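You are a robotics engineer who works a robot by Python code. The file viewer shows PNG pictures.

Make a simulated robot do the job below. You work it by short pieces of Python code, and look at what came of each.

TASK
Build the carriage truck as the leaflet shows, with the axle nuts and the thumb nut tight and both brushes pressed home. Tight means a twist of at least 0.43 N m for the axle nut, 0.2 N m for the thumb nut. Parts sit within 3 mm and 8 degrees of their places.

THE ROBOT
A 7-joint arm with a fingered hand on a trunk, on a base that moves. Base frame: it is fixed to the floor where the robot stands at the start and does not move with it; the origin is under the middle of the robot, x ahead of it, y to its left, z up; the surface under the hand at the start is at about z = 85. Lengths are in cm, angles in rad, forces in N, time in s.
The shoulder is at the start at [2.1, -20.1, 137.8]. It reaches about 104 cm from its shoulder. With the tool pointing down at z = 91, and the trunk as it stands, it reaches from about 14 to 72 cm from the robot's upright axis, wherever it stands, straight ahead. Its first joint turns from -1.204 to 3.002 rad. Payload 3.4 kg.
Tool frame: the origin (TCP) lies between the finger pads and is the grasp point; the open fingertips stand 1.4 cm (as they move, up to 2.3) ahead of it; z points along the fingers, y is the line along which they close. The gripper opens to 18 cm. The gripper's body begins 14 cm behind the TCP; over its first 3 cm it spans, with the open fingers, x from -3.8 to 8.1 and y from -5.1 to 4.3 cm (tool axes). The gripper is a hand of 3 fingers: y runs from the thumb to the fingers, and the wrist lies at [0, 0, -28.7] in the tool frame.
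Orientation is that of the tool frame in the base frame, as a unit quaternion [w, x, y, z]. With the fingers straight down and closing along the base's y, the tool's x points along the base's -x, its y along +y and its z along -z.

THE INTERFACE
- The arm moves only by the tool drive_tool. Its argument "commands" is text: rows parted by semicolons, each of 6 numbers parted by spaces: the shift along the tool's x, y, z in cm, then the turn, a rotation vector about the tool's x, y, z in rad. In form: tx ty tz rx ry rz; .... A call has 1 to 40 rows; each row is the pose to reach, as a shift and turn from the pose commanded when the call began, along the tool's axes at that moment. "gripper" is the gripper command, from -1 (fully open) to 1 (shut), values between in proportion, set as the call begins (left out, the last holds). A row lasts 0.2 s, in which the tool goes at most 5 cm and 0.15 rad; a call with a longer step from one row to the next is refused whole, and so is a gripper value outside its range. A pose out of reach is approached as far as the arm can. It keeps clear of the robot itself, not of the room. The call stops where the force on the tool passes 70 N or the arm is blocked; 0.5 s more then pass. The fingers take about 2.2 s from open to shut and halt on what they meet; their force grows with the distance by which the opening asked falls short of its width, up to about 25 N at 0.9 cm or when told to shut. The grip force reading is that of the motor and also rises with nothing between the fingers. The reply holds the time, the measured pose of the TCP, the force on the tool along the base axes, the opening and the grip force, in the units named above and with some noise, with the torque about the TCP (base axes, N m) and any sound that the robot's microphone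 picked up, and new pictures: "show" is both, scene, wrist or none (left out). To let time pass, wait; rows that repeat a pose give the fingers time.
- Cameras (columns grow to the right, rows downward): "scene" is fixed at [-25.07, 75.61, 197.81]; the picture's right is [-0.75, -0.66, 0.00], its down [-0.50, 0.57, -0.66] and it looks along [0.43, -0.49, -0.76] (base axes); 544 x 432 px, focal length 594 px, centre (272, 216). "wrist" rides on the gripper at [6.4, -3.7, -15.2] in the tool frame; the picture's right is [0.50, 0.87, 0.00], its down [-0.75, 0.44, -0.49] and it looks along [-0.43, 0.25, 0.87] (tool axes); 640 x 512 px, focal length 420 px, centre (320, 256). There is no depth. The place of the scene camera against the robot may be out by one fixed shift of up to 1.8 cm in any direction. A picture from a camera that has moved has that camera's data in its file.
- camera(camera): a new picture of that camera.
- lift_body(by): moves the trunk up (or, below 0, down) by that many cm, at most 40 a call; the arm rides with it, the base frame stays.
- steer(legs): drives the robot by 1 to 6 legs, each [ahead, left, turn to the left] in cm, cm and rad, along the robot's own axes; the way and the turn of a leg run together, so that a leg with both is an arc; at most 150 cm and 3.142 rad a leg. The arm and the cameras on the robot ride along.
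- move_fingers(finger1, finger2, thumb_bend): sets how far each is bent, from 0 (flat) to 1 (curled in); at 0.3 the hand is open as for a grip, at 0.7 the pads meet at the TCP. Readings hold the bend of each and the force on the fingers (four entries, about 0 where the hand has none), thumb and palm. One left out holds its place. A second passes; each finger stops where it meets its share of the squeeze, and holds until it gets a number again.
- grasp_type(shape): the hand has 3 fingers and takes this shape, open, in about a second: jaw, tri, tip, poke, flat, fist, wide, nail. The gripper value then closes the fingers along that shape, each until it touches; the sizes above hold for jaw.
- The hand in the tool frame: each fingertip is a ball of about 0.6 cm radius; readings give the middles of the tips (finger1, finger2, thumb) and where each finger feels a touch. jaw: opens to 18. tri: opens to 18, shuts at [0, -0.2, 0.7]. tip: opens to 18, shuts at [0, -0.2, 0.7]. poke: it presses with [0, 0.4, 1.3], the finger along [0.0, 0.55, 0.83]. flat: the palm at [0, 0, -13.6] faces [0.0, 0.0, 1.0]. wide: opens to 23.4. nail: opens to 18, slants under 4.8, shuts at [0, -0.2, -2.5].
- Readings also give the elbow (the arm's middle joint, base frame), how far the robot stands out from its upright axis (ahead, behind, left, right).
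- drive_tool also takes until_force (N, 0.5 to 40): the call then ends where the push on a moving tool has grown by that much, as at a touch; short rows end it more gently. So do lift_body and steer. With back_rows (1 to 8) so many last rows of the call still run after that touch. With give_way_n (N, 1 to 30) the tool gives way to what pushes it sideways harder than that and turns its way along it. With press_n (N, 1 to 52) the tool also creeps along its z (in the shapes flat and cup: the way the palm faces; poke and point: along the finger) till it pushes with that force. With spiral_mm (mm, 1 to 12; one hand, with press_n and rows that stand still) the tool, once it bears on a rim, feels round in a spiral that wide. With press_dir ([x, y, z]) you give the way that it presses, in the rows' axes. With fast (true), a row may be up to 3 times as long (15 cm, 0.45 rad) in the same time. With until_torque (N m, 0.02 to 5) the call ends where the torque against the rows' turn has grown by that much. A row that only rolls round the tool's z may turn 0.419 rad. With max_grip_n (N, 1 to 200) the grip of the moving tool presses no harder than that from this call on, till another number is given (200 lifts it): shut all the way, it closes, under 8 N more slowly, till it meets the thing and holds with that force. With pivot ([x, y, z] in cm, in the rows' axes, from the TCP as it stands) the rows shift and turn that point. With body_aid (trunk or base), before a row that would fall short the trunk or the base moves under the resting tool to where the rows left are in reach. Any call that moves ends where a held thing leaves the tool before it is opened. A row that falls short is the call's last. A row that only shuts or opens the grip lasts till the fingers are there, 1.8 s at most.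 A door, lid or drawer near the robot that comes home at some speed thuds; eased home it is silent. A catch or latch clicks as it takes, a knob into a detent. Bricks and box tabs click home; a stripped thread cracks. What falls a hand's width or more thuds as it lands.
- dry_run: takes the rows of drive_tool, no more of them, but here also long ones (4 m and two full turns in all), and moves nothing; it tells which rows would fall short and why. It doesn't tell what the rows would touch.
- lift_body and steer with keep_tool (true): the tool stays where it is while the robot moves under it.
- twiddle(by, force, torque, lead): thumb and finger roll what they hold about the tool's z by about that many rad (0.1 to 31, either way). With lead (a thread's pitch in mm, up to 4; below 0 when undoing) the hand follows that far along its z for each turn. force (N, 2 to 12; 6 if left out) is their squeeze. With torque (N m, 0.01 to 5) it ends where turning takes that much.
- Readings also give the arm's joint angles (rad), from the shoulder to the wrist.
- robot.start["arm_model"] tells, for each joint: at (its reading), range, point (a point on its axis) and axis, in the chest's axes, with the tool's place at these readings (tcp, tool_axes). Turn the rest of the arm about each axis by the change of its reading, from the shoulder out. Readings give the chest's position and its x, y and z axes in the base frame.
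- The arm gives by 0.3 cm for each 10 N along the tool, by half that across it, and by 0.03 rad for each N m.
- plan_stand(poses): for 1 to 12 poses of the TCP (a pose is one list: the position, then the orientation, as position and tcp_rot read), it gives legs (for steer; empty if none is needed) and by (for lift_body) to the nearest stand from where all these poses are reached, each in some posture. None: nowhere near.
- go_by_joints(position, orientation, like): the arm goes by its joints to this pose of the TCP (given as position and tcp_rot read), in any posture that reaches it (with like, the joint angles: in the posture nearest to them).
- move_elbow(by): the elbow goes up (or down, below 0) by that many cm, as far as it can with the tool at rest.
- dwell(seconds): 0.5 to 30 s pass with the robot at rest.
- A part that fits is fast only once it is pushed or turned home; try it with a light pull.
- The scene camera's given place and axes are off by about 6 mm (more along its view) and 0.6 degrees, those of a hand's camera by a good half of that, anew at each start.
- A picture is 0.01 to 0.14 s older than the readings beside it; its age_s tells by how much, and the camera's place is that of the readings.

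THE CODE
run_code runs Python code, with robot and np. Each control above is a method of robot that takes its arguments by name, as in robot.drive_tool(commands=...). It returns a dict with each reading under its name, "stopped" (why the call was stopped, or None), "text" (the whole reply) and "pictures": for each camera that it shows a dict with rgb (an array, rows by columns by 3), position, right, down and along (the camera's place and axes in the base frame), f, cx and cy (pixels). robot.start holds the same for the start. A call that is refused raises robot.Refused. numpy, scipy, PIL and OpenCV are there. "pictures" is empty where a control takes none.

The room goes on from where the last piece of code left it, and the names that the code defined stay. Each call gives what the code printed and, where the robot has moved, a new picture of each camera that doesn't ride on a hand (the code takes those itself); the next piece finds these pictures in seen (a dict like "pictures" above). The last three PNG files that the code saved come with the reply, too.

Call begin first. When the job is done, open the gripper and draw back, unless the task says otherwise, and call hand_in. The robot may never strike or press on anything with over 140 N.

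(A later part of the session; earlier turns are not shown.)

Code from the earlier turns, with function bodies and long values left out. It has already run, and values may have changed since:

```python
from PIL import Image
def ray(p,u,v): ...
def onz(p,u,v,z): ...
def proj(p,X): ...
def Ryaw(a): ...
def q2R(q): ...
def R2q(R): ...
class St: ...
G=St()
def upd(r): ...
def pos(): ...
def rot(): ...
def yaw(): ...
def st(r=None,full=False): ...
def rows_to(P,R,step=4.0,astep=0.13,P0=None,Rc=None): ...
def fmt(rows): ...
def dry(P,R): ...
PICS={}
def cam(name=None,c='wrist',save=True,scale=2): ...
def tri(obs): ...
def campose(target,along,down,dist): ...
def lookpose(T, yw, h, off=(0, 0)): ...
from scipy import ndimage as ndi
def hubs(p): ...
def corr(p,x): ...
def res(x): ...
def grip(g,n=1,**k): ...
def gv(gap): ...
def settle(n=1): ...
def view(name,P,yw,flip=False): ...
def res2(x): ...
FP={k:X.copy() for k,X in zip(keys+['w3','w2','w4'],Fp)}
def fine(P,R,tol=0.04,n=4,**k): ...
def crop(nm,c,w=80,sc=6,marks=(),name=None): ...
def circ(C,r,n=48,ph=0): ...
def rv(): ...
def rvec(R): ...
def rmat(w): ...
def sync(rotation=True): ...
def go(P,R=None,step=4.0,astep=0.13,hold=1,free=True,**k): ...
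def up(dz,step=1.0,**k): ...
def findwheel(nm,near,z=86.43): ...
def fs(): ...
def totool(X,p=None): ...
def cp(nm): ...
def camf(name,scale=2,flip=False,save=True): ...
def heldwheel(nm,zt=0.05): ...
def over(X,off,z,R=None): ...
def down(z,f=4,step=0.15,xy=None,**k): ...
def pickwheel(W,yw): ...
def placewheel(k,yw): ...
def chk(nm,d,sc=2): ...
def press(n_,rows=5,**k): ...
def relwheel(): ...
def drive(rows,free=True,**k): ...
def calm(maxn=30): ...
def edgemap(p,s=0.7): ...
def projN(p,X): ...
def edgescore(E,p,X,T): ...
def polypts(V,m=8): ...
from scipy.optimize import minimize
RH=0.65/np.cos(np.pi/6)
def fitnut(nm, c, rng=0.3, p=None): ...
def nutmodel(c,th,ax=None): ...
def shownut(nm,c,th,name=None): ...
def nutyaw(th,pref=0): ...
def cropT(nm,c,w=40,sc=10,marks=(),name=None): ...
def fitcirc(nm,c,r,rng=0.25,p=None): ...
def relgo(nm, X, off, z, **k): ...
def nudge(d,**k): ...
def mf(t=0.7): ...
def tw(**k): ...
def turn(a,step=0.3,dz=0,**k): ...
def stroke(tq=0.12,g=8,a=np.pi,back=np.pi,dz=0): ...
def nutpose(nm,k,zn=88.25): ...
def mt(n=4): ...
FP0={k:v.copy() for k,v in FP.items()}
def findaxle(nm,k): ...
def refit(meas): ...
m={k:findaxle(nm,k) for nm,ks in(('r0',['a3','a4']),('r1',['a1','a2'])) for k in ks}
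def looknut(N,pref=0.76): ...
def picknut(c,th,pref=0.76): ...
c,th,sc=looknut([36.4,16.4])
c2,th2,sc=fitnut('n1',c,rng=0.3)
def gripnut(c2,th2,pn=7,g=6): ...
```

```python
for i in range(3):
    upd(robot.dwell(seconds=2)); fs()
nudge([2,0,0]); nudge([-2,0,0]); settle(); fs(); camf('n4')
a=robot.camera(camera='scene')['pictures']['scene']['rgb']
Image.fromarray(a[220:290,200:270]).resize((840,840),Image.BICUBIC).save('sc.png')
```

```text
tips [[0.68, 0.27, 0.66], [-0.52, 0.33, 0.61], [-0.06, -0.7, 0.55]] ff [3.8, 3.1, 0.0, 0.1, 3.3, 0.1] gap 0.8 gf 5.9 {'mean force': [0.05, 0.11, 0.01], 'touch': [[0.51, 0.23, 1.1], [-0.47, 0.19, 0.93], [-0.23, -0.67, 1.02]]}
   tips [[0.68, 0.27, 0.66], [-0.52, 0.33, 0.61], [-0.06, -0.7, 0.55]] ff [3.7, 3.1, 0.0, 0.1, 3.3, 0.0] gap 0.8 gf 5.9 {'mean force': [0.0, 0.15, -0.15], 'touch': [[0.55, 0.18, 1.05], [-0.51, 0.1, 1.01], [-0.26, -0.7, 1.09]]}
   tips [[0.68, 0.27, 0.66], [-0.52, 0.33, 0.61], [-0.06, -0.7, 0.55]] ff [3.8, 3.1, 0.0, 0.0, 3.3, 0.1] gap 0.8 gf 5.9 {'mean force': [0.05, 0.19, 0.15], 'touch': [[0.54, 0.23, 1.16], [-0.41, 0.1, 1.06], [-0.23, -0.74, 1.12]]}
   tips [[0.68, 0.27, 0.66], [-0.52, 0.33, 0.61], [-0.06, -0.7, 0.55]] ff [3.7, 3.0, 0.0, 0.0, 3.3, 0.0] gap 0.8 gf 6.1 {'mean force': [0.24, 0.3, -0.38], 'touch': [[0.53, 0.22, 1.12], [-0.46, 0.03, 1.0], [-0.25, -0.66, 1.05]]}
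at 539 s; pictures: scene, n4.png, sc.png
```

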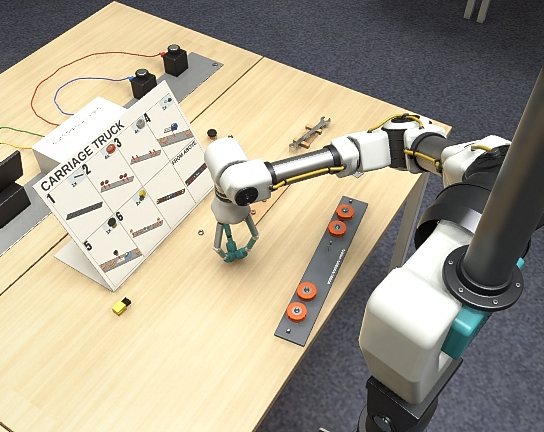

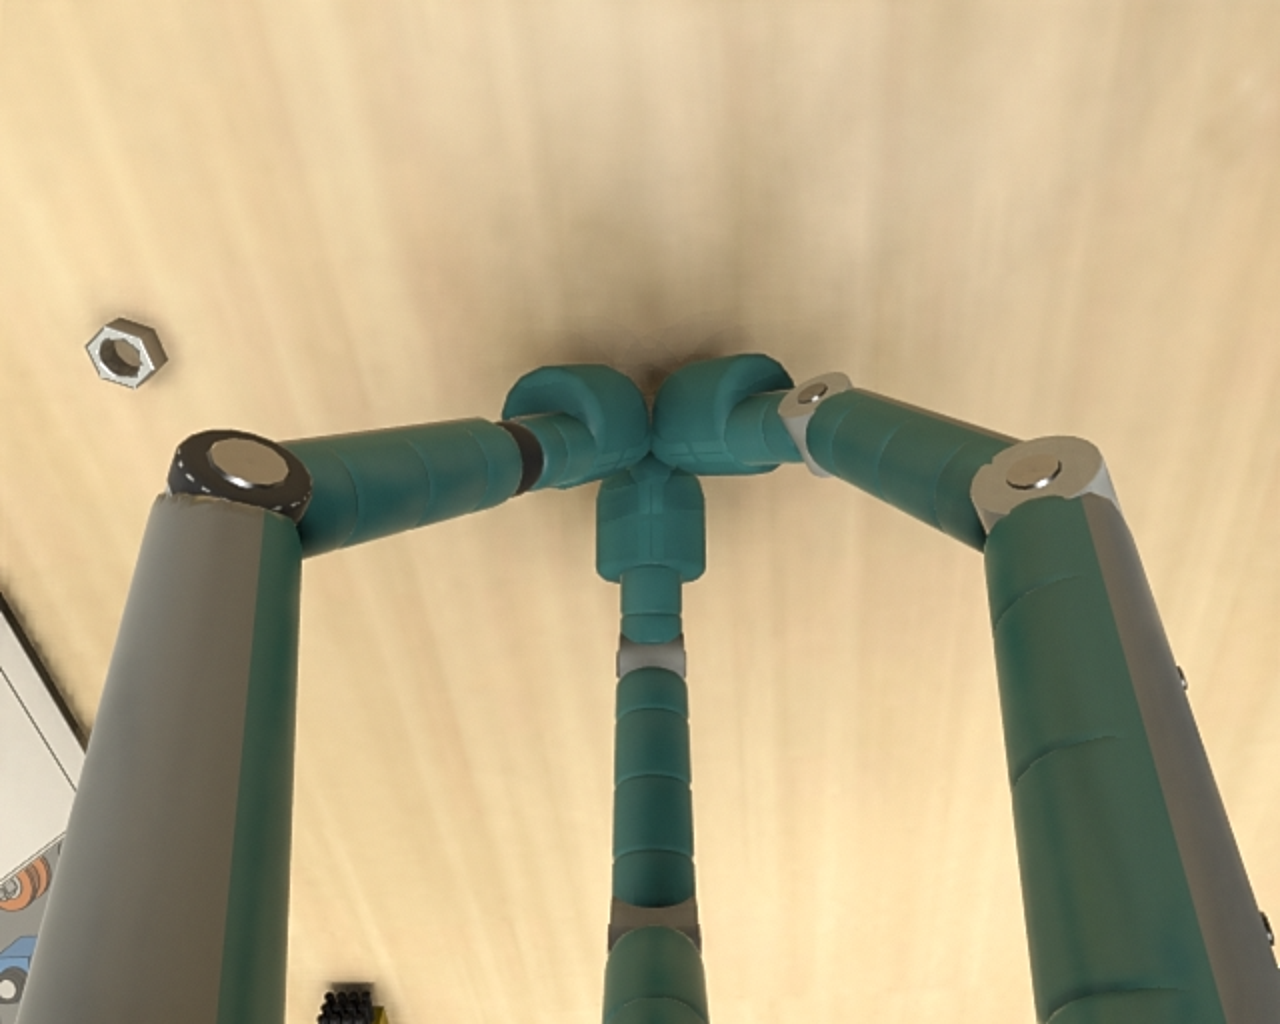

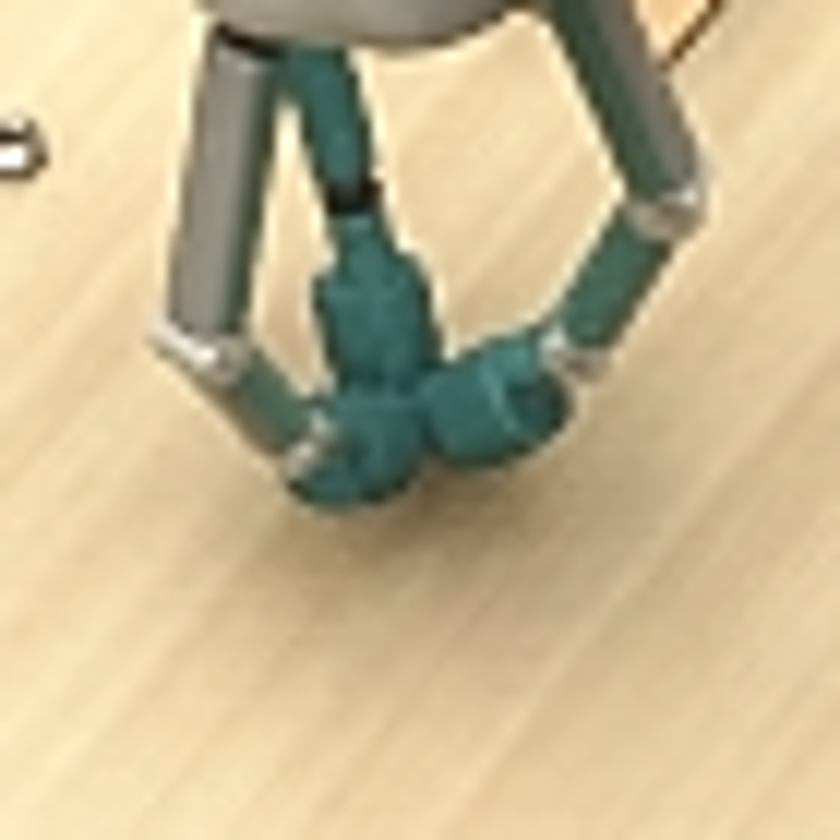

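```python
def nut2axle(k,yw,off=(0,-0.04,1.7),zb=1.7):
    A_=FP[k]; h=np.array([np.cos(yw+0.53),np.sin(yw+0.53),0])
    go([G.cP[0],G.cP[1],92],None,step=1.5); P=A_+h*1.6; P[2]=92; go(P,yw,step=3); P[2]=88.5+zb+0.8; go(P,yw,step=1); settle(); fs(); camf('n5',save=False)
    X=fitcirc('n5',A_,0.29)[0]; print('axle',X,X-A_); crop('n5',X,w=50,sc=7,marks=[circ(X,0.29)])
    if G.r['finger_gap']<0.6 or np.linalg.norm(X-A_)>0.3: return None
    relgo('n5',X,off,88.5+zb+0.45,step=0.6); st(); camf('n6',save=False)
    return X
X=nut2axle('a3',1.1)
if X is not None:
    press(3,rows=10); fs(); press(3,rows=6); fs(); camf('n7')
```

```text
tips [[0.68, 0.27, 0.66], [-0.56, 0.29, 0.68], [-0.06, -0.7, 0.55]] ff [3.4, 3.2, 0.1, 0.1, 3.2, 0.0] gap 0.8 gf 6.5 {'mean force': [-0.19, 0.26, 0.12], 'touch': [[0.41, 0.19, 1.1], [-0.48, -0.01, 1.03], [-0.09, -0.69, 1.11]]}
axle [23.31 -6.02 88.5 ] [-0.08  0.13  0.  ]
crop n5 origin 278 122 scale 7
t 544.3 p [23.16, -6.07, 90.72] yaw 1.096 z [-0.003, 0.005, -1.0] F [0.6, -0.6, -0.3] T [0.04, 0.03, 0.02] gap 0.8 gf 5.4 stop None
t 546.9 p [23.34, -6.23, 89.94] yaw 1.096 z [-0.002, 0.003, -1.0] F [1.2, -0.8, 4.7] T [-0.02, 0.01, 0.0] gap 0.65 gf 0.1 stop None
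    chest axes: [[1.0, -0.0014, -0.0035], [0.0014, 1.0, 0.0052], [0.0035, -0.0052, 1.0]]
   tips [[0.47, 0.29, 0.6], [-0.53, 0.33, 0.5], [-0.02, -0.55, 0.68]] ff [0.1, 0.0, 0.0, 0.0, 0.0, 0.1] gap 0.65 gf 0.1 {'mean force': [0.16, 0.38, 1.32]}
t 547.9 p [23.36, -6.23, 89.97] yaw 1.096 z [-0.004, 0.002, -1.0] F [-0.3, -1.4, 0.9] T [0.0, -0.04, 0.01] gap 0.3 gf 5.2 stop stopped in row 3: the held thing left the tool; the commanded pose is now the measured one
    
   tips [[0.54, 0.17, 0.71], [-0.41, 0.23, 0.63], [0.02, -0.69, 0.57]] ff [0.0, 0.0, 0.0, 0.1, 0.0, 0.0] gap 0.3 gf 5.2 {'mean force': [-0.32, 1.54, 5.69]}
at 548 s; pictures: scene, n5_c.png, n7.png
```

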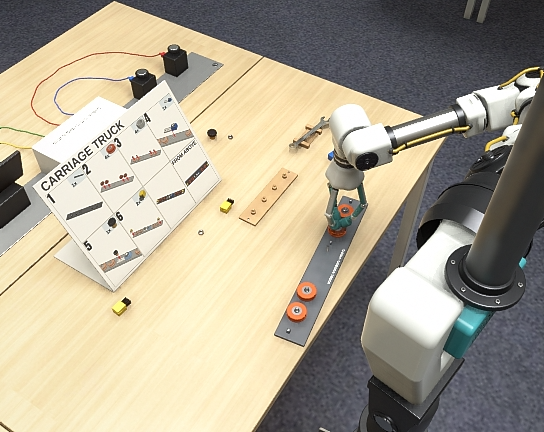

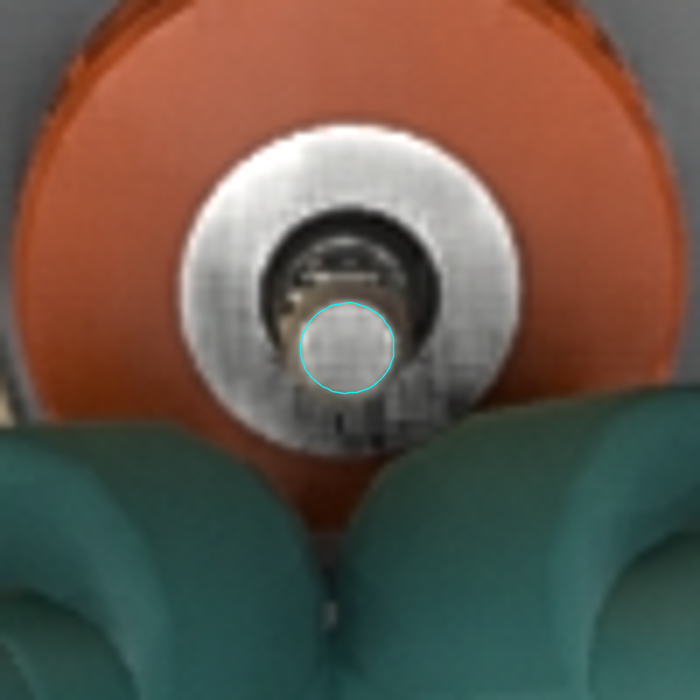

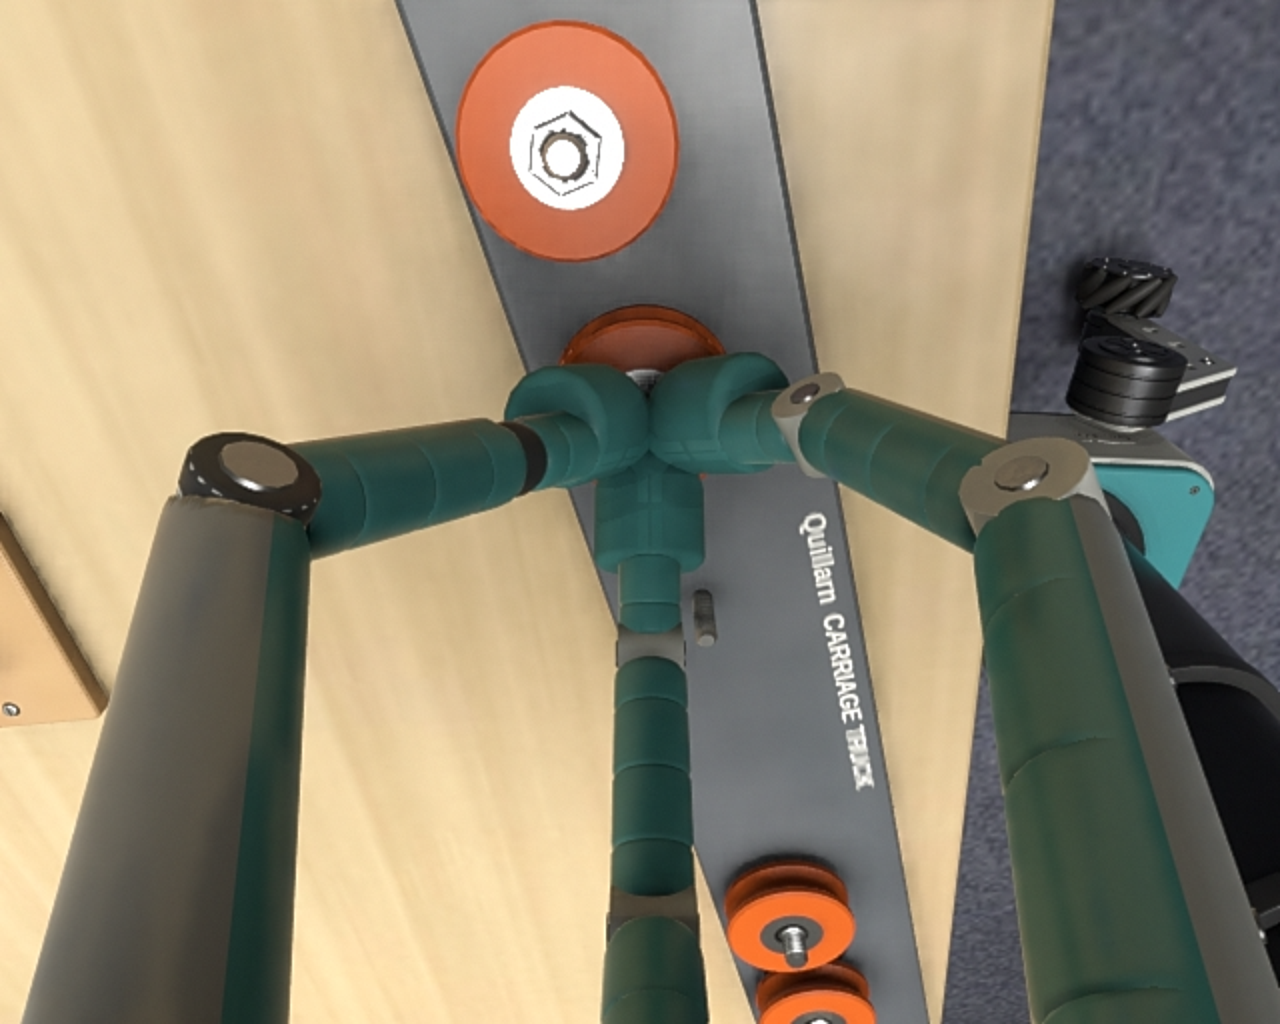

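```python
up(0.5,step=0.25); grip(gv(2.8),2); settle(); camf('n9'); st(); X,c,th=nutpose('n9','a3')
```

```text
STOPPED stopped in row 3: the held thing left the tool; the commanded pose is now the measured one
t 550.5 p [23.3, -6.17, 90.34] yaw 1.096 z [-0.003, 0.005, -1.0] F [0.2, 0.4, 0.4] T [-0.03, 0.01, 0.02] gap 2.7 gf 0.1 stop None
axle [23.39 -6.   88.5 ] nut top below tip -0.13 th 34.4 score 8.1
crop n9 origin 281 175 scale 9
at 550 s; pictures: scene, n9.png, n9_c.png
```

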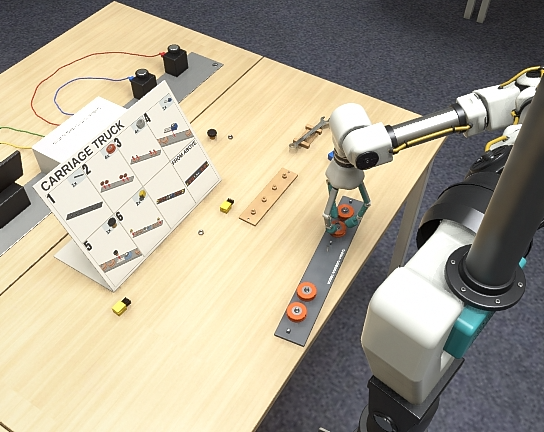

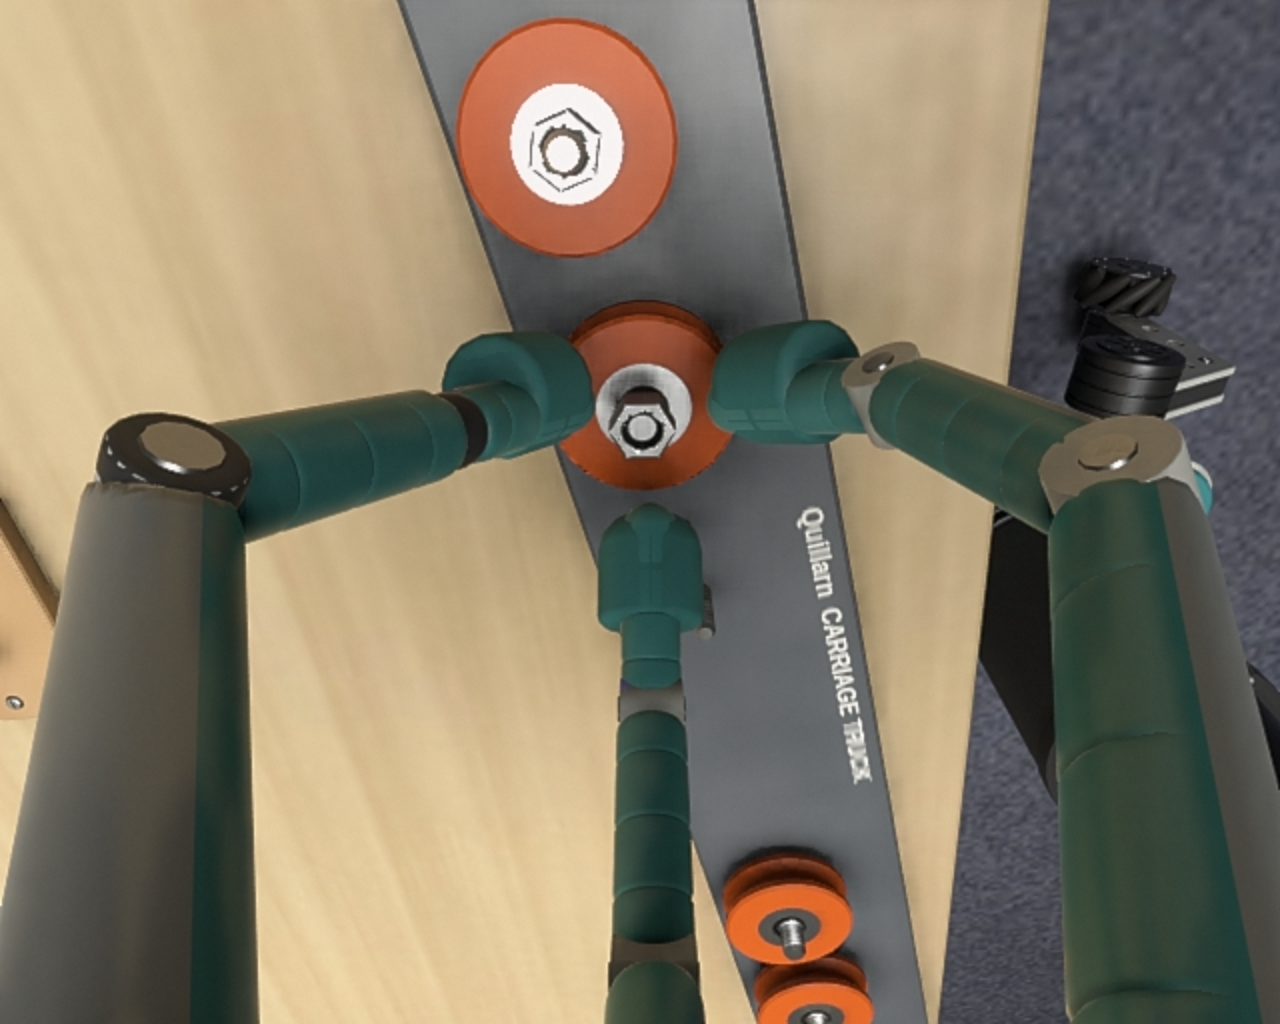

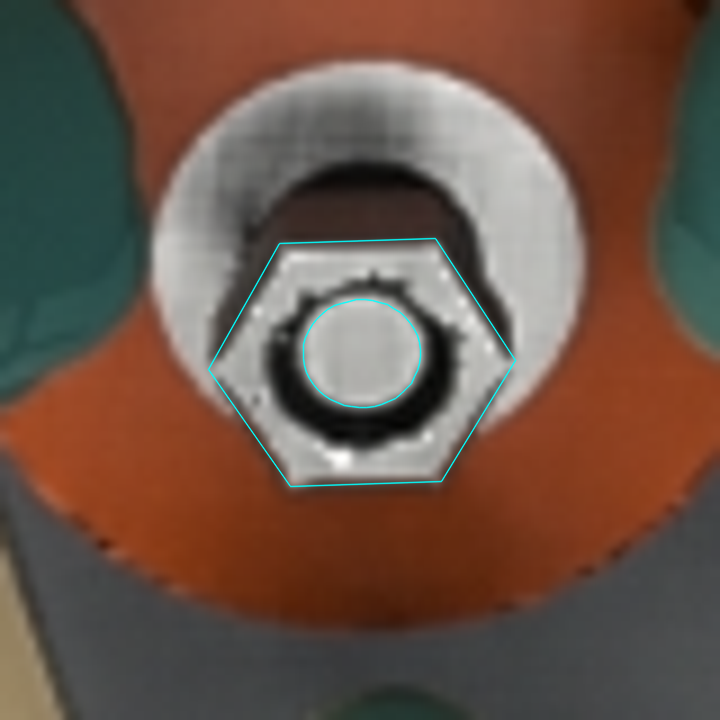

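```python
def j7(): return G.r['joint angles'][6]
def startyaw(th): return nutyaw(th,yaw()+j7()+1.55)
def goyaw(P,yw,hold=1):
    # go to P and yaw, turning the way that joint 7 allows
    d=(yaw()-yw); d=(d+np.pi)%(2*np.pi)-np.pi
    if abs(j7()+d)>2.95: d-=2*np.pi*np.sign(j7()+d)
    if abs(d)>0.3: turn(d,step=0.4)
    return go(P,yw,step=0.6,hold=hold)
def rundown1(X,yw,z,pn=3,g=6,step=0.3,tq=0.1,a=np.pi,touch=False):
    grip(gv(2.4),2)
    if pos()[2]<89.15: nudge([0,0,89.2-pos()[2]])
    goyaw([X[0],X[1],z],yw)
    if touch: press(6,rows=5,) if False else drive([np.zeros(6)]*6,press_n=6)
    drive([np.zeros(6)]*4,gripper=1,max_grip_n=g,**(dict(press_n=6) if touch else {})); gap=G.r['finger_gap']; z0=pos()[2]; F0=G.r.get('mean force')
    if gap<0.75: print('poor grip',gap); return None
    d=turn(a,step=step,until_torque=tq,press_n=pn)
    print('turned %.2f'%d,'gap',gap,G.r['finger_gap'],'z',z0,G.r['position'],F0,G.r['wrist_force'],G.r['wrist_torque'],G.r['stopped']); return d
yw=startyaw(th); print(yw)
for i in range(4):
    d=rundown1(X,yw,89.05)
    if d is None or G.r['stopped']: break
grip(gv(2.6),2); goyaw([X[0],X[1],89.8],yw); settle(); camf('n9',save=False); X,c,th=nutpose('n9','a3')
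```

```text
1.1235987755982988
turned 3.15 gap 0.91 1.04 z 89.07 [23.38, -6.15, 88.82] [0.45, -0.18, 0.2] [1.7, -2.4, 3.0] [-0.05, -0.03, 0.04] None
turned 3.15 gap 1.24 1.19 z 89.09 [23.41, -6.06, 88.97] [0.09, -0.07, 0.04] [3.4, -2.9, 2.8] [-0.06, -0.05, 0.03] None
turned 3.15 gap 1.24 1.25 z 88.74 [23.38, -6.19, 88.86] [-0.38, -0.27, 2.08] [1.8, -4.9, 3.4] [-0.08, -0.03, 0.02] None
turned 3.15 gap 1.29 1.34 z 89.08 [23.49, -6.34, 88.91] [-0.07, -0.37, 0.93] [3.0, -10.6, 4.8] [-0.11, -0.04, 0.05] None
axle [23.35 -6.19 88.5 ] nut top below tip 0.10 th 57.3 score 7.1
crop n9 origin 281 163 scale 9
at 594 s; pictures: scene, n9_c.png
```

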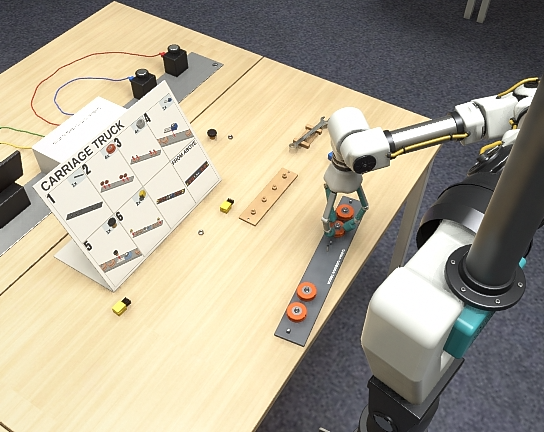

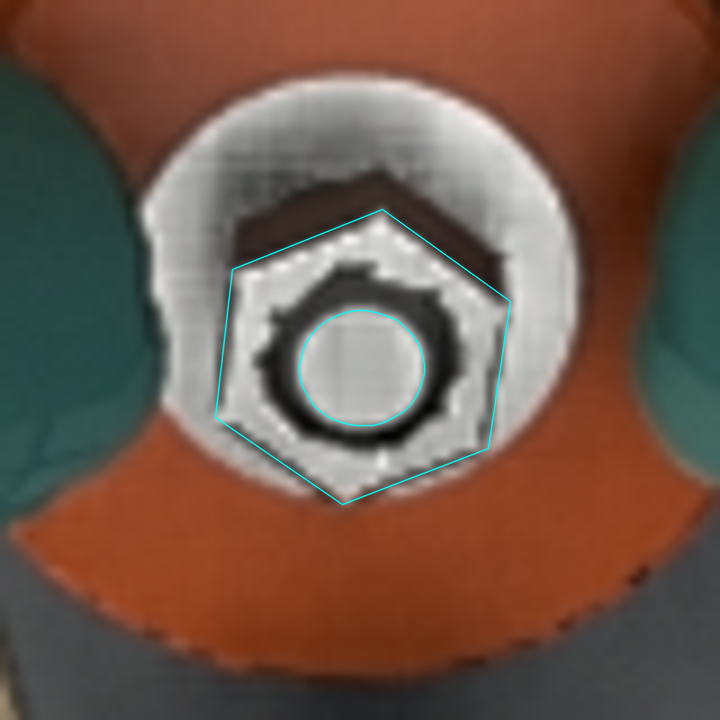

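```python
def nutmeas(k,show=False):
    settle(); camf('n9',save=False); nm='n9'
    X,s_=fitcirc(nm,FP[k],0.29,rng=0.3); p=cp(nm); E=edgemap(PICS[nm])
    best=max([(edgescore(E,p,*polypts(circ([X[0],X[1],z],RH*0.975,6,th+np.pi/6))),z,th) for z in np.arange(88.1,88.8,0.03) for th in np.arange(0,np.pi/3,0.025)])
    c=np.array([X[0],X[1],best[1]]); print('  axle',X,'depth %.2f'%(X[2]-best[1]),'th %.1f'%np.degrees(best[2]),'score %.1f'%best[0])
    if show: crop(nm,c,w=40,sc=9,marks=[circ(c,RH,6,best[2]+np.pi/6),circ(X,0.29)])
    return X,best[2],X[2]-best[1]
def stroke2(k,X,th,a=2*np.pi/3,tq=0.08,step=0.2,g=6,pn=4,low=True):
    yw=nutyaw(th,yaw()+j7()+1.05)
    goyaw([X[0],X[1],89.3],yw)
    go([X[0],X[1],89.0],None,step=0.3,gripper=gv(2.0))
    if low: drive([np.zeros(6)]*5,press_n=5)
    drive([np.zeros(6)]*4,gripper=1,max_grip_n=g,**(dict(press_n=5) if low else {})); gap=G.r['finger_gap']; z0=pos()[2]; F0=np.array(G.r.get('mean force'))
    if gap<0.75: print('poor grip',gap); d=None; s='poor'
    else:
        if np.linalg.norm(F0[:2])>2: nudge(np.r_[F0[:2]*0.015,0])
        d=turn(a,step=step,until_torque=tq,press_n=pn); s=G.r['stopped']
        print('turned %.2f'%d,'gap',gap,G.r['finger_gap'],'z',z0,G.r['position'][2],F0,G.r['wrist_force'],G.r['wrist_torque'],s)
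    grip(gv(2.8),2); nudge([0,0,89.5-pos()[2]]); return d,s
for i in range(5):
    d,s=stroke2('a3',X,th); X,th,dep=nutmeas('a3',show=True)
    if s: break
```

```text
turned 2.09 gap 0.99 0.99 z 88.92 88.87 [ 0.59 -1.34  5.05] [0.1, -1.9, 4.0] [-0.02, 0.0, 0.02] None
  axle [23.42 -6.16 88.5 ] depth 0.13 th 2.9 score 6.2
crop n9 origin 286 184 scale 9
turned 2.10 gap 1.1 0.99 z 88.98 88.9 [0.1  0.28 4.75] [0.1, -3.0, 3.0] [-0.04, -0.05, 0.03] None
  axle [23.41 -6.19 88.5 ] depth 0.13 th 5.7 score 6.1
crop n9 origin 283 185 scale 9
turned 2.09 gap 1.16 1.07 z 88.92 88.83 [ 0.14 -0.44  4.78] [-1.5, 2.6, 3.1] [0.03, 0.03, 0.04] None
  axle [23.37 -6.13 88.5 ] depth 0.16 th 7.2 score 5.5
crop n9 origin 287 179 scale 9
turned 2.09 gap 1.1 1.04 z 88.97 88.81 [0.27 0.18 5.07] [-1.6, -2.4, 7.1] [0.04, 0.04, 0.03] None
  axle [23.32 -6.21 88.5 ] depth 0.16 th 8.6 score 5.6
crop n9 origin 283 179 scale 9
turned 2.09 gap 1.22 1.18 z 88.85 88.83 [-0.25 -0.55  5.08] [0.5, 0.8, 3.0] [0.02, -0.03, 0.04] None
  axle [23.06 -6.3  88.5 ] depth 0.04 th 37.2 score 4.4
crop n9 origin 277 177 scale 9
at 653 s; pictures: scene, n9_c.png
```

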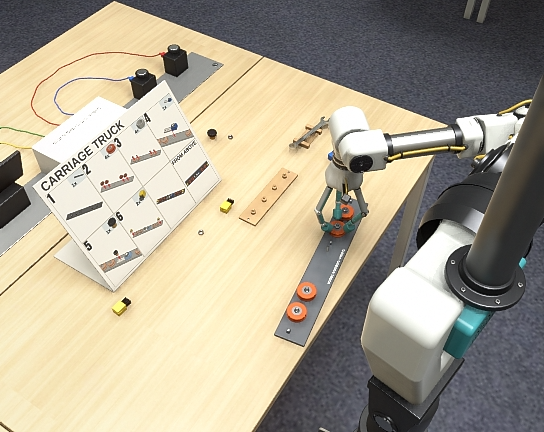

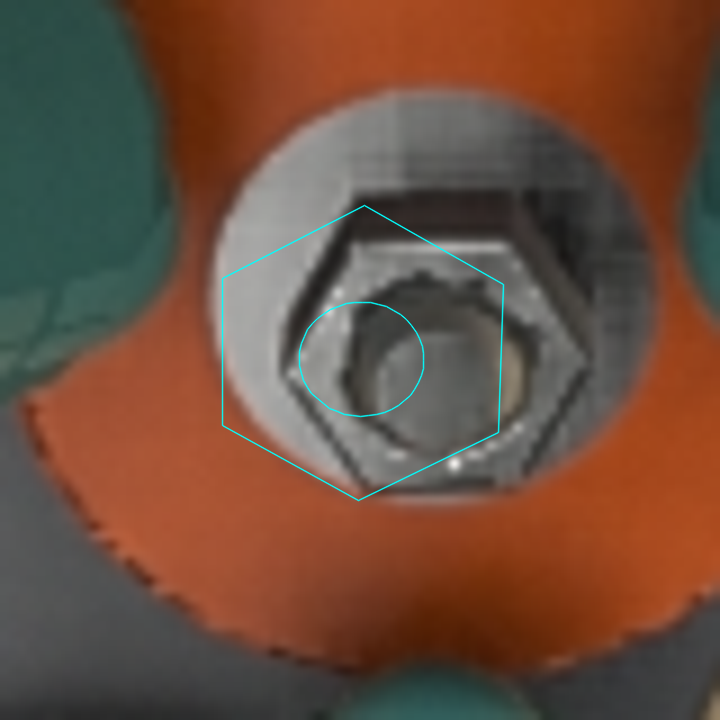

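```python
def fithub(nm,k):
    p=cp(nm); im=PICS[nm]['rgb'].astype(float); s=ndi.gaussian_filter((im[...,0]-im[...,1])/(im[...,0]+20),0.6)
    Xi=circ([0,0,0],1.0,40); Xo=circ([0,0,0],1.2,40)
    def f(x):
        C=np.array([x[0],x[1],87.57]); a=projN(p,C+Xi); b=projN(p,C+Xo)
        d=ndi.map_coordinates(s,[b[:,1]-.5,b[:,0]-.5],order=1)-ndi.map_coordinates(s,[a[:,1]-.5,a[:,0]-.5],order=1); return -np.mean(np.clip(d,0,1))
    c=FP[k]; b=min([(f([c[0]+dx,c[1]+dy]),c[0]+dx,c[1]+dy) for dx in np.arange(-1,1.01,0.08) for dy in np.arange(-1,1.01,0.08)])
    E=(np.gradient(s,axis=1)[...,None].repeat(3,2),np.gradient(s,axis=0)[...,None].repeat(3,2)); X,T=polypts(circ([0,0,0],1.1,40),1)
    r=minimize(lambda x:-edgescore(E,p,X+[x[0],x[1],87.57],T),b[1:],method='Nelder-Mead',options=dict(xatol=.002,initial_simplex=np.array(b[1:])+np.vstack([np.zeros(2),np.eye(2)*.03])))
    return np.array([*r.x,87.57])
def nutmeas(k,show=False,zn=88.25,nm=None):
    if nm is None: settle(); camf('n9',save=False); nm='n9'
    H=fithub(nm,k); c,th,sc=fitnut(nm,[H[0],H[1],zn],rng=0.12)
    print('  hub',H,'nut',c,'th %.1f'%np.degrees(th),'score %.1f'%sc)
    if show: crop(nm,c,w=40,sc=9,marks=[circ(c,RH,6,th+np.pi/6),circ(H,1.1)])
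    return np.r_[(c[:2]+H[:2])/2,88.5],th,0
X,th,_=nutmeas('a3',True)
for i in range(4):
    d,s=stroke2('a3',X,th); X,th,dep=nutmeas('a3',show=True)
    if s: break
```

```text
hub [23.39 -6.18 87.57] nut [23.41 -6.21 88.25] th 8.8 score 5.4
crop n9 origin 285 178 scale 9
turned 2.09 gap 1.13 1.01 z 88.89 88.98 [ 0.48 -0.59  4.94] [-1.7, -1.4, 3.4] [-0.02, 0.08, 0.06] None
  hub [23.39 -6.18 87.57] nut [23.35 -6.19 88.25] th 7.5 score 5.3
crop n9 origin 283 179 scale 9
turned 2.09 gap 1.03 1.04 z 88.81 88.77 [0.35 0.21 4.78] [-1.2, -2.1, 4.2] [-0.03, 0.03, 0.01] None
  hub [23.29 -6.16 87.57] nut [23.31 -6.14 88.25] th 1.4 score 5.4
crop n9 origin 285 180 scale 9
turned 2.09 gap 1.09 1.07 z 88.91 88.93 [ 0.22 -0.31  4.96] [-1.1, -0.5, 4.0] [-0.02, -0.02, 0.04] None
  hub [23.32 -6.24 87.57] nut [23.32 -6.23 88.25] th 1.4 score 5.5
crop n9 origin 284 180 scale 9
turned 2.09 gap 1.19 1.03 z 88.96 89.0 [0.27 0.12 5.03] [-4.3, -0.8, 4.5] [-0.01, -0.02, 0.03] None
  hub [23.31 -6.22 87.57] nut [23.32 -6.19 88.25] th 59.1 score 5.3
crop n9 origin 285 180 scale 9
at 706 s; pictures: scene, n9_c.png
```

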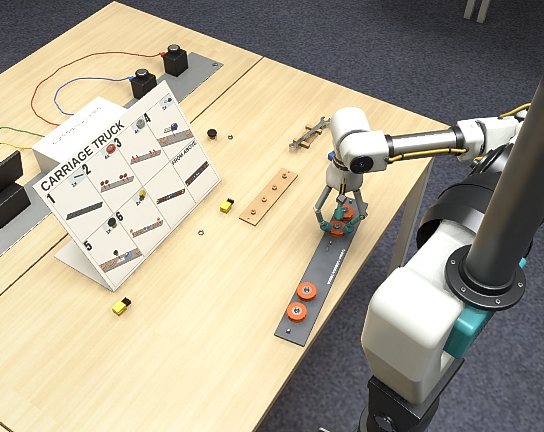

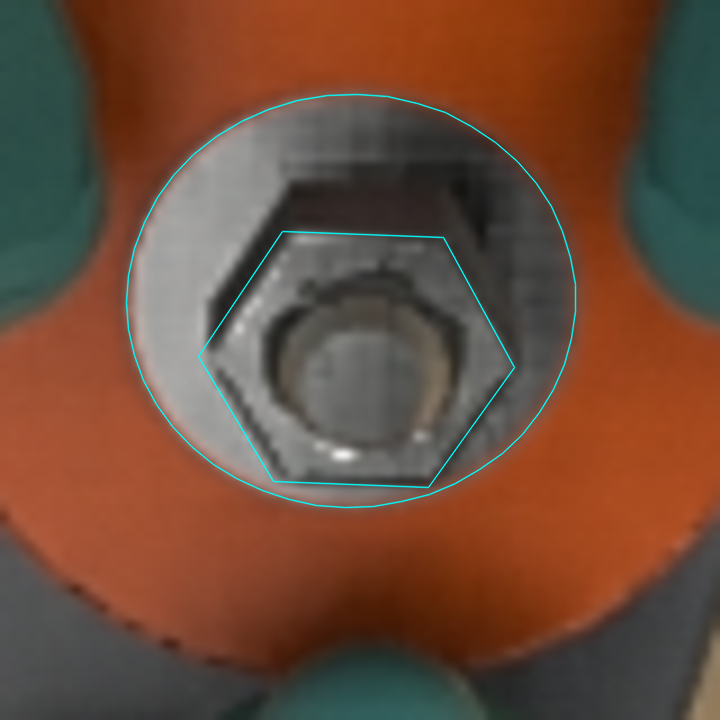

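```python
d,s=stroke2('a3',X,th,a=np.pi/2,tq=0.06,step=0.12,g=8); X,th,dep=nutmeas('a3',show=True)
```

```text
turned 0.40 gap 1.04 0.9 z 88.97 88.79 [-0.55 -0.62  4.58] [-0.6, -3.7, 2.5] [0.0, 0.01, 0.11] stopped in row 6: the torque grew by the amount asked; the commanded pose is now the measured one
  hub [23.36 -6.12 87.57] nut [23.38 -6.06 88.25] th 56.3 score 6.8
crop n9 origin 289 177 scale 9
at 716 s; pictures: scene, n9_c.png
```

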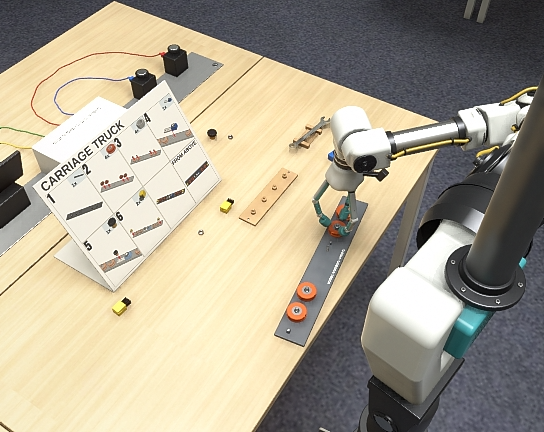

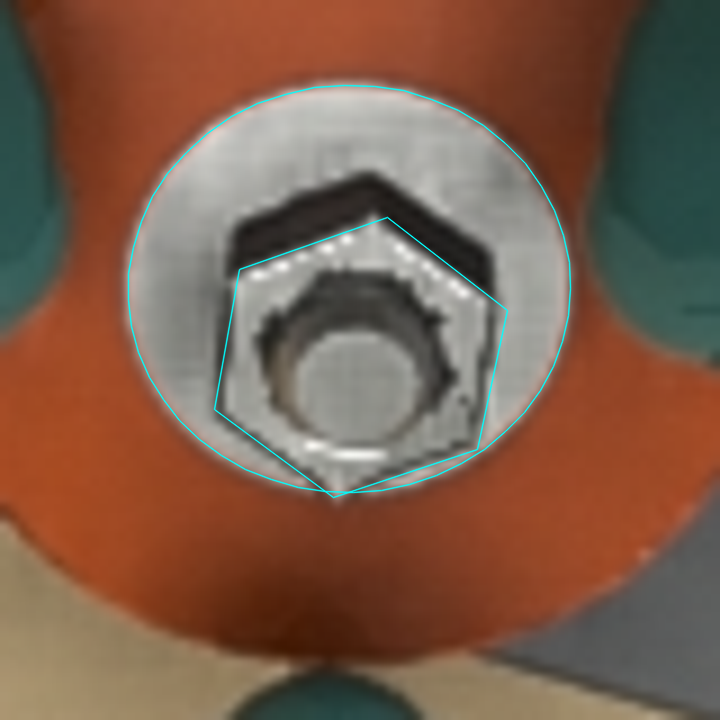

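```python
up(5,step=1.5); goyaw([G.cP[0],G.cP[1],96],0.8); go([30,10,102],0.8)
def base(legs):
    r=upd(robot.steer(legs=legs,until_force=20)); print(r['stopped']); calm()
base([[0,-26.5,0],[12,0,0]]); st()
for P in ([66.7,-13.7,86.4],[17.4,12.9,89],[17.4,12.9,92]): dry(P,0.8)
```

```text
None
calm after 3 [-2.85, 2.32, -0.007] [-2.55, 1.42, 137.4]
t 733.0 p [42.14, -17.09, 102.06] yaw 0.790 z [0.002, 0.001, -1.0] F [-0.5, 0.6, -0.6] T [-0.01, -0.03, 0.02] gap 2.85 gf 0.0 stop None
every row is in reach
fingertips at the last pose, as now bent (base frame): [[64.7, -14.3, 85.8], [67.2, -11.7, 85.8], [68.2, -15.1, 85.8]]
every row is in reach
fingertips at the last pose, as now bent (base frame): [[15.4, 12.3, 88.4], [17.9, 14.9, 88.4], [18.9, 11.4, 88.4]]
every row is in reach
fingertips at the last pose, as now bent (base frame): [[15.4, 12.3, 91.4], [17.9, 14.9, 91.4], [18.9, 11.4, 91.4]]
at 733 s; pictures: scene
```

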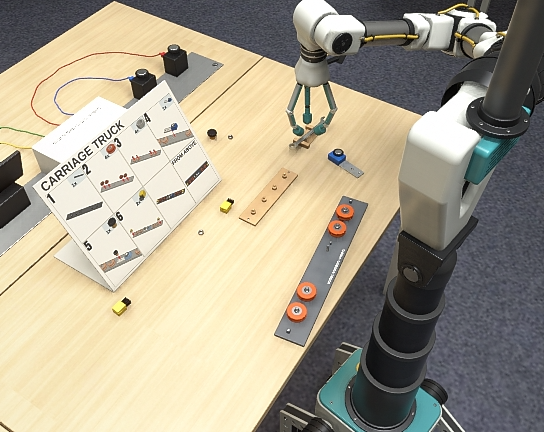

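```python
def picknut(N,pref=0.76):
    c,th,sc=looknut(N,pref)
    if sc<4.5: camf('n0'); return False
    yw=nutyaw(th,pref); go([c[0],c[1],87.3],yw,step=1,gripper=gv(2.6)); settle(); camf('n1',save=False); c2,th2,sc=fitnut('n1',c,rng=0.24); print(c2,np.degrees(th2),sc); shownut('n1',c2,th2)
    if sc<4.5: return False
    gripnut(c2,th2,pn=6); return G.r['finger_gap']>0.7 and min(np.array(G.r['finger forces'])[[0,1,4]])>1.5
go([44,8,98],0.76); print(picknut([48.15,15.9]))
```

```text
[48.35 15.87 85.72] 12.222863757294759 9.21573402398631
[48.36 15.86 85.72] 13.018032268513668 7.693477325401501
crop n1 origin 283 170 scale 9
STOPPED stopped in row 8: the force on the tool changed by as much as was asked; the commanded pose now lies on the row's line, as far along as the tool got
t 743.1 p [48.33, 15.66, 86.44] yaw 0.745 z [-0.001, 0.004, -1.0] F [0.8, 0.7, 0.4] T [-0.03, 0.01, 0.0] gap 2.53 gf 0.1 stop stopped in row 8: the force on the tool changed by as much as was asked; the commanded pose now lies on the row's line, as far along as the tool got
t 744.9 p [48.34, 15.69, 86.41] yaw 0.745 z [-0.0, 0.006, -1.0] F [-1.7, -0.1, 5.5] T [0.04, 0.06, 0.01] gap 2.65 gf 0.1 stop None
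    chest axes: [[1.0, -0.0072, -0.0044], [0.0072, 1.0, 0.0019], [0.0044, -0.0019, 1.0]]
   tips [[1.79, 0.95, 0.69], [-1.78, 0.99, 0.73], [-0.02, -2.05, 0.77]] ff [3.9, 1.6, 0.0, 0.1, 0.1, 0.0] gap 2.65 gf 0.1 {'mean force': [-1.01, -0.47, 6.04], 'touch': [[1.74, 0.91, 1.43], [-1.7, 0.93, 1.47], None]}
t 746.5 p [48.42, 15.84, 86.5] yaw 0.747 z [0.002, 0.005, -1.0] F [0.2, -0.1, 4.9] T [0.02, 0.03, 0.02] gap 1.1 gf 6.2 stop None
   tips [[0.89, 0.48, 0.72], [-0.97, 0.65, 0.66], [-0.02, -0.95, 0.65]] ff [6.2, 7.4, 0.1, 0.1, 5.8, 0.1] gap 1.1 gf 6.2 {'mean force': [-0.1, -0.06, 5.5], 'touch': [[0.59, 0.34, 0.81], [-0.65, 0.39, 0.81], [0.04, -0.56, 0.77]]}
t 749.3 p [48.25, 15.82, 88.19] yaw 0.749 z [-0.001, 0.002, -1.0] F [-0.4, -0.1, 1.0] T [0.0, -0.02, 0.03] gap 0.81 gf 6.5 stop None
   tips [[0.63, 0.3, 0.5], [-0.61, 0.32, 0.59], [0.06, -0.69, 0.57]] ff [3.1, 3.3, 0.0, 0.1, 3.1, 0.0] gap 0.81 gf 6.5 {'mean force': [-0.06, 0.19, -0.17], 'touch': [[0.57, 0.1, 1.12], [-0.51, 0.26, 1.0], [0.02, -0.59, 0.97]]}
crop _t origin 285 183 scale 10
crop _t origin 285 183 scale 10
True
at 749 s; pictures: scene, n1_c.png, n3_c.png, n4_c.png
```

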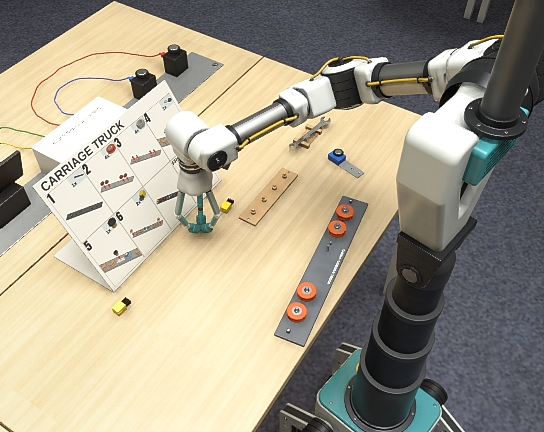

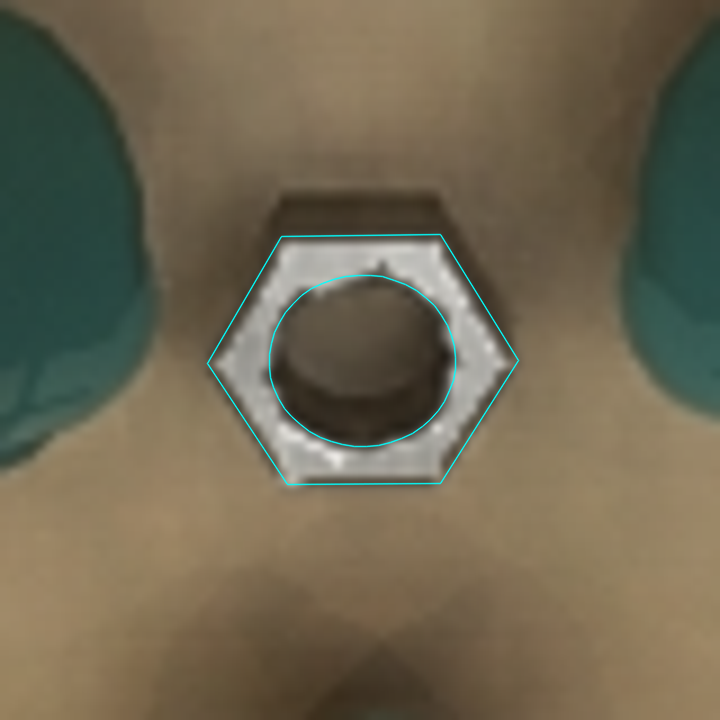

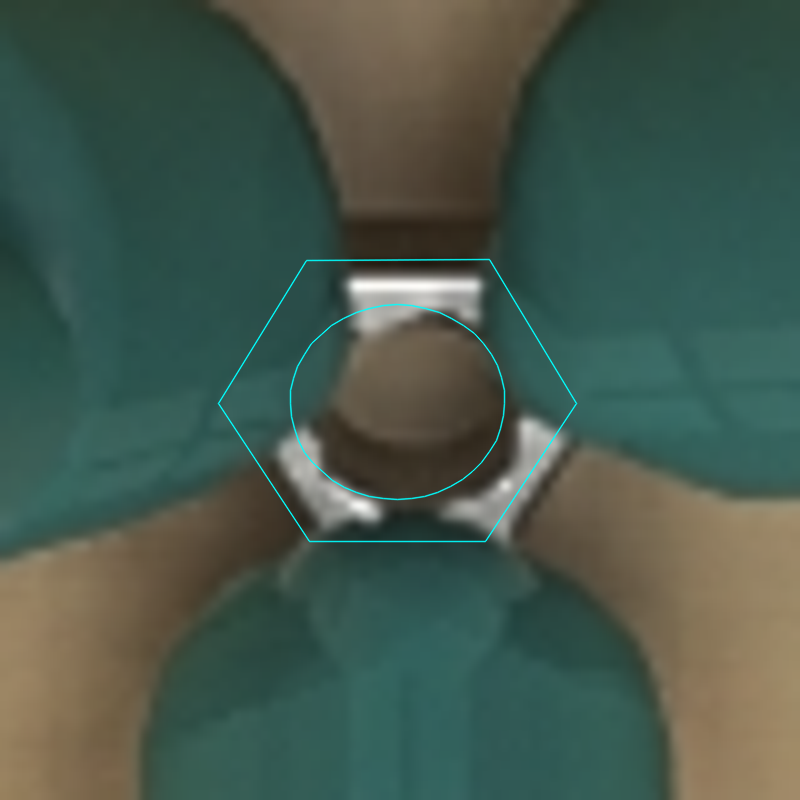

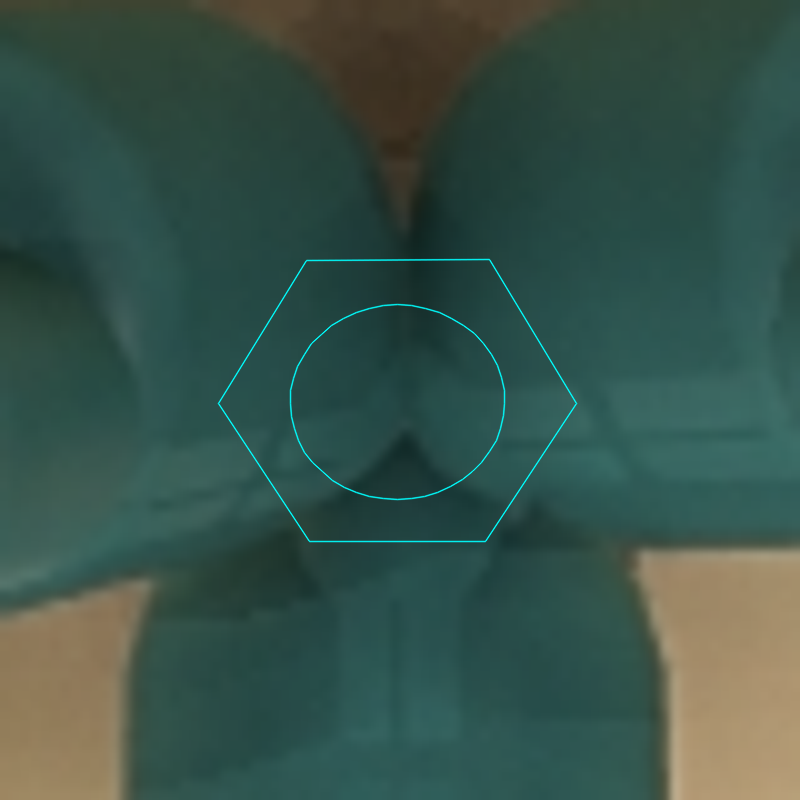

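```python
def setnut(k,yw):
    X=nut2axle(k,yw,off=(0,0.0,1.7))
    if X is None: return None
    press(3,rows=10); fs(); camf('n7',save=False)
    if pos()[2]>90.08:
        press(3,rows=6); fs()
    if pos()[2]>90.08: print('not sunk'); camf('n7'); return None
    grip(gv(2.8),2); nudge([0,0,0.3]); return nutmeas(k,True,zn=88.65)
res_=setnut('a2',0.76); print(res_)
```

```text
tips [[0.63, 0.3, 0.5], [-0.61, 0.32, 0.59], [0.06, -0.69, 0.57]] ff [3.0, 3.2, 0.0, 0.0, 3.0, 0.0] gap 0.8 gf 5.6 {'mean force': [0.42, 0.38, -0.1], 'touch': [[0.42, 0.07, 1.09], [-0.41, 0.09, 1.16], [-0.07, -0.5, 1.01]]}
axle [17.37 13.08 88.5 ] [-0.07  0.16  0.  ]
crop n5 origin 274 122 scale 7
t 755.5 p [17.38, 13.1, 90.63] yaw 0.755 z [0.001, -0.002, -1.0] F [0.7, 0.5, 0.7] T [-0.01, -0.04, 0.01] gap 0.8 gf 6.2 stop None
t 757.7 p [17.45, 13.0, 90.26] yaw 0.755 z [0.003, -0.003, -1.0] F [0.3, 0.9, 1.8] T [-0.02, 0.01, 0.0] gap 0.81 gf 5.9 stop None
    chest axes: [[1.0, -0.0072, -0.0042], [0.0072, 1.0, 0.0019], [0.0042, -0.0019, 1.0]]
   tips [[0.57, 0.22, 0.51], [-0.61, 0.32, 0.59], [0.06, -0.69, 0.57]] ff [4.2, 3.9, 0.1, 0.0, 3.7, 0.0] gap 0.81 gf 5.9 {'mean force': [0.51, -0.28, 1.82], 'touch': [[0.56, 0.09, 1.1], [-0.46, 0.23, 1.11], [-0.01, -0.61, 1.13]]}
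t 759.1 p [17.35, 13.01, 90.1] yaw 0.755 z [-0.001, -0.003, -1.0] F [-1.5, 0.5, 0.1] T [-0.02, 0.0, -0.01] gap 0.74 gf 6.3 stop None
    chest axes: [[1.0, -0.0072, -0.0041], [0.0072, 1.0, 0.002], [0.004, -0.002, 1.0]]
   tips [[0.6, 0.33, 0.57], [-0.61, 0.32, 0.59], [0.06, -0.69, 0.57]] ff [3.8, 3.6, 0.0, 0.0, 3.0, 0.0] gap 0.74 gf 6.3 {'mean force': [-0.3, -0.58, 0.64], 'touch': [[0.5, 0.21, 1.17], [-0.41, 0.19, 1.11], [0.04, -0.63, 1.09]]}
not sunk
None
at 759 s; pictures: scene, n5_c.png, n7.png
```

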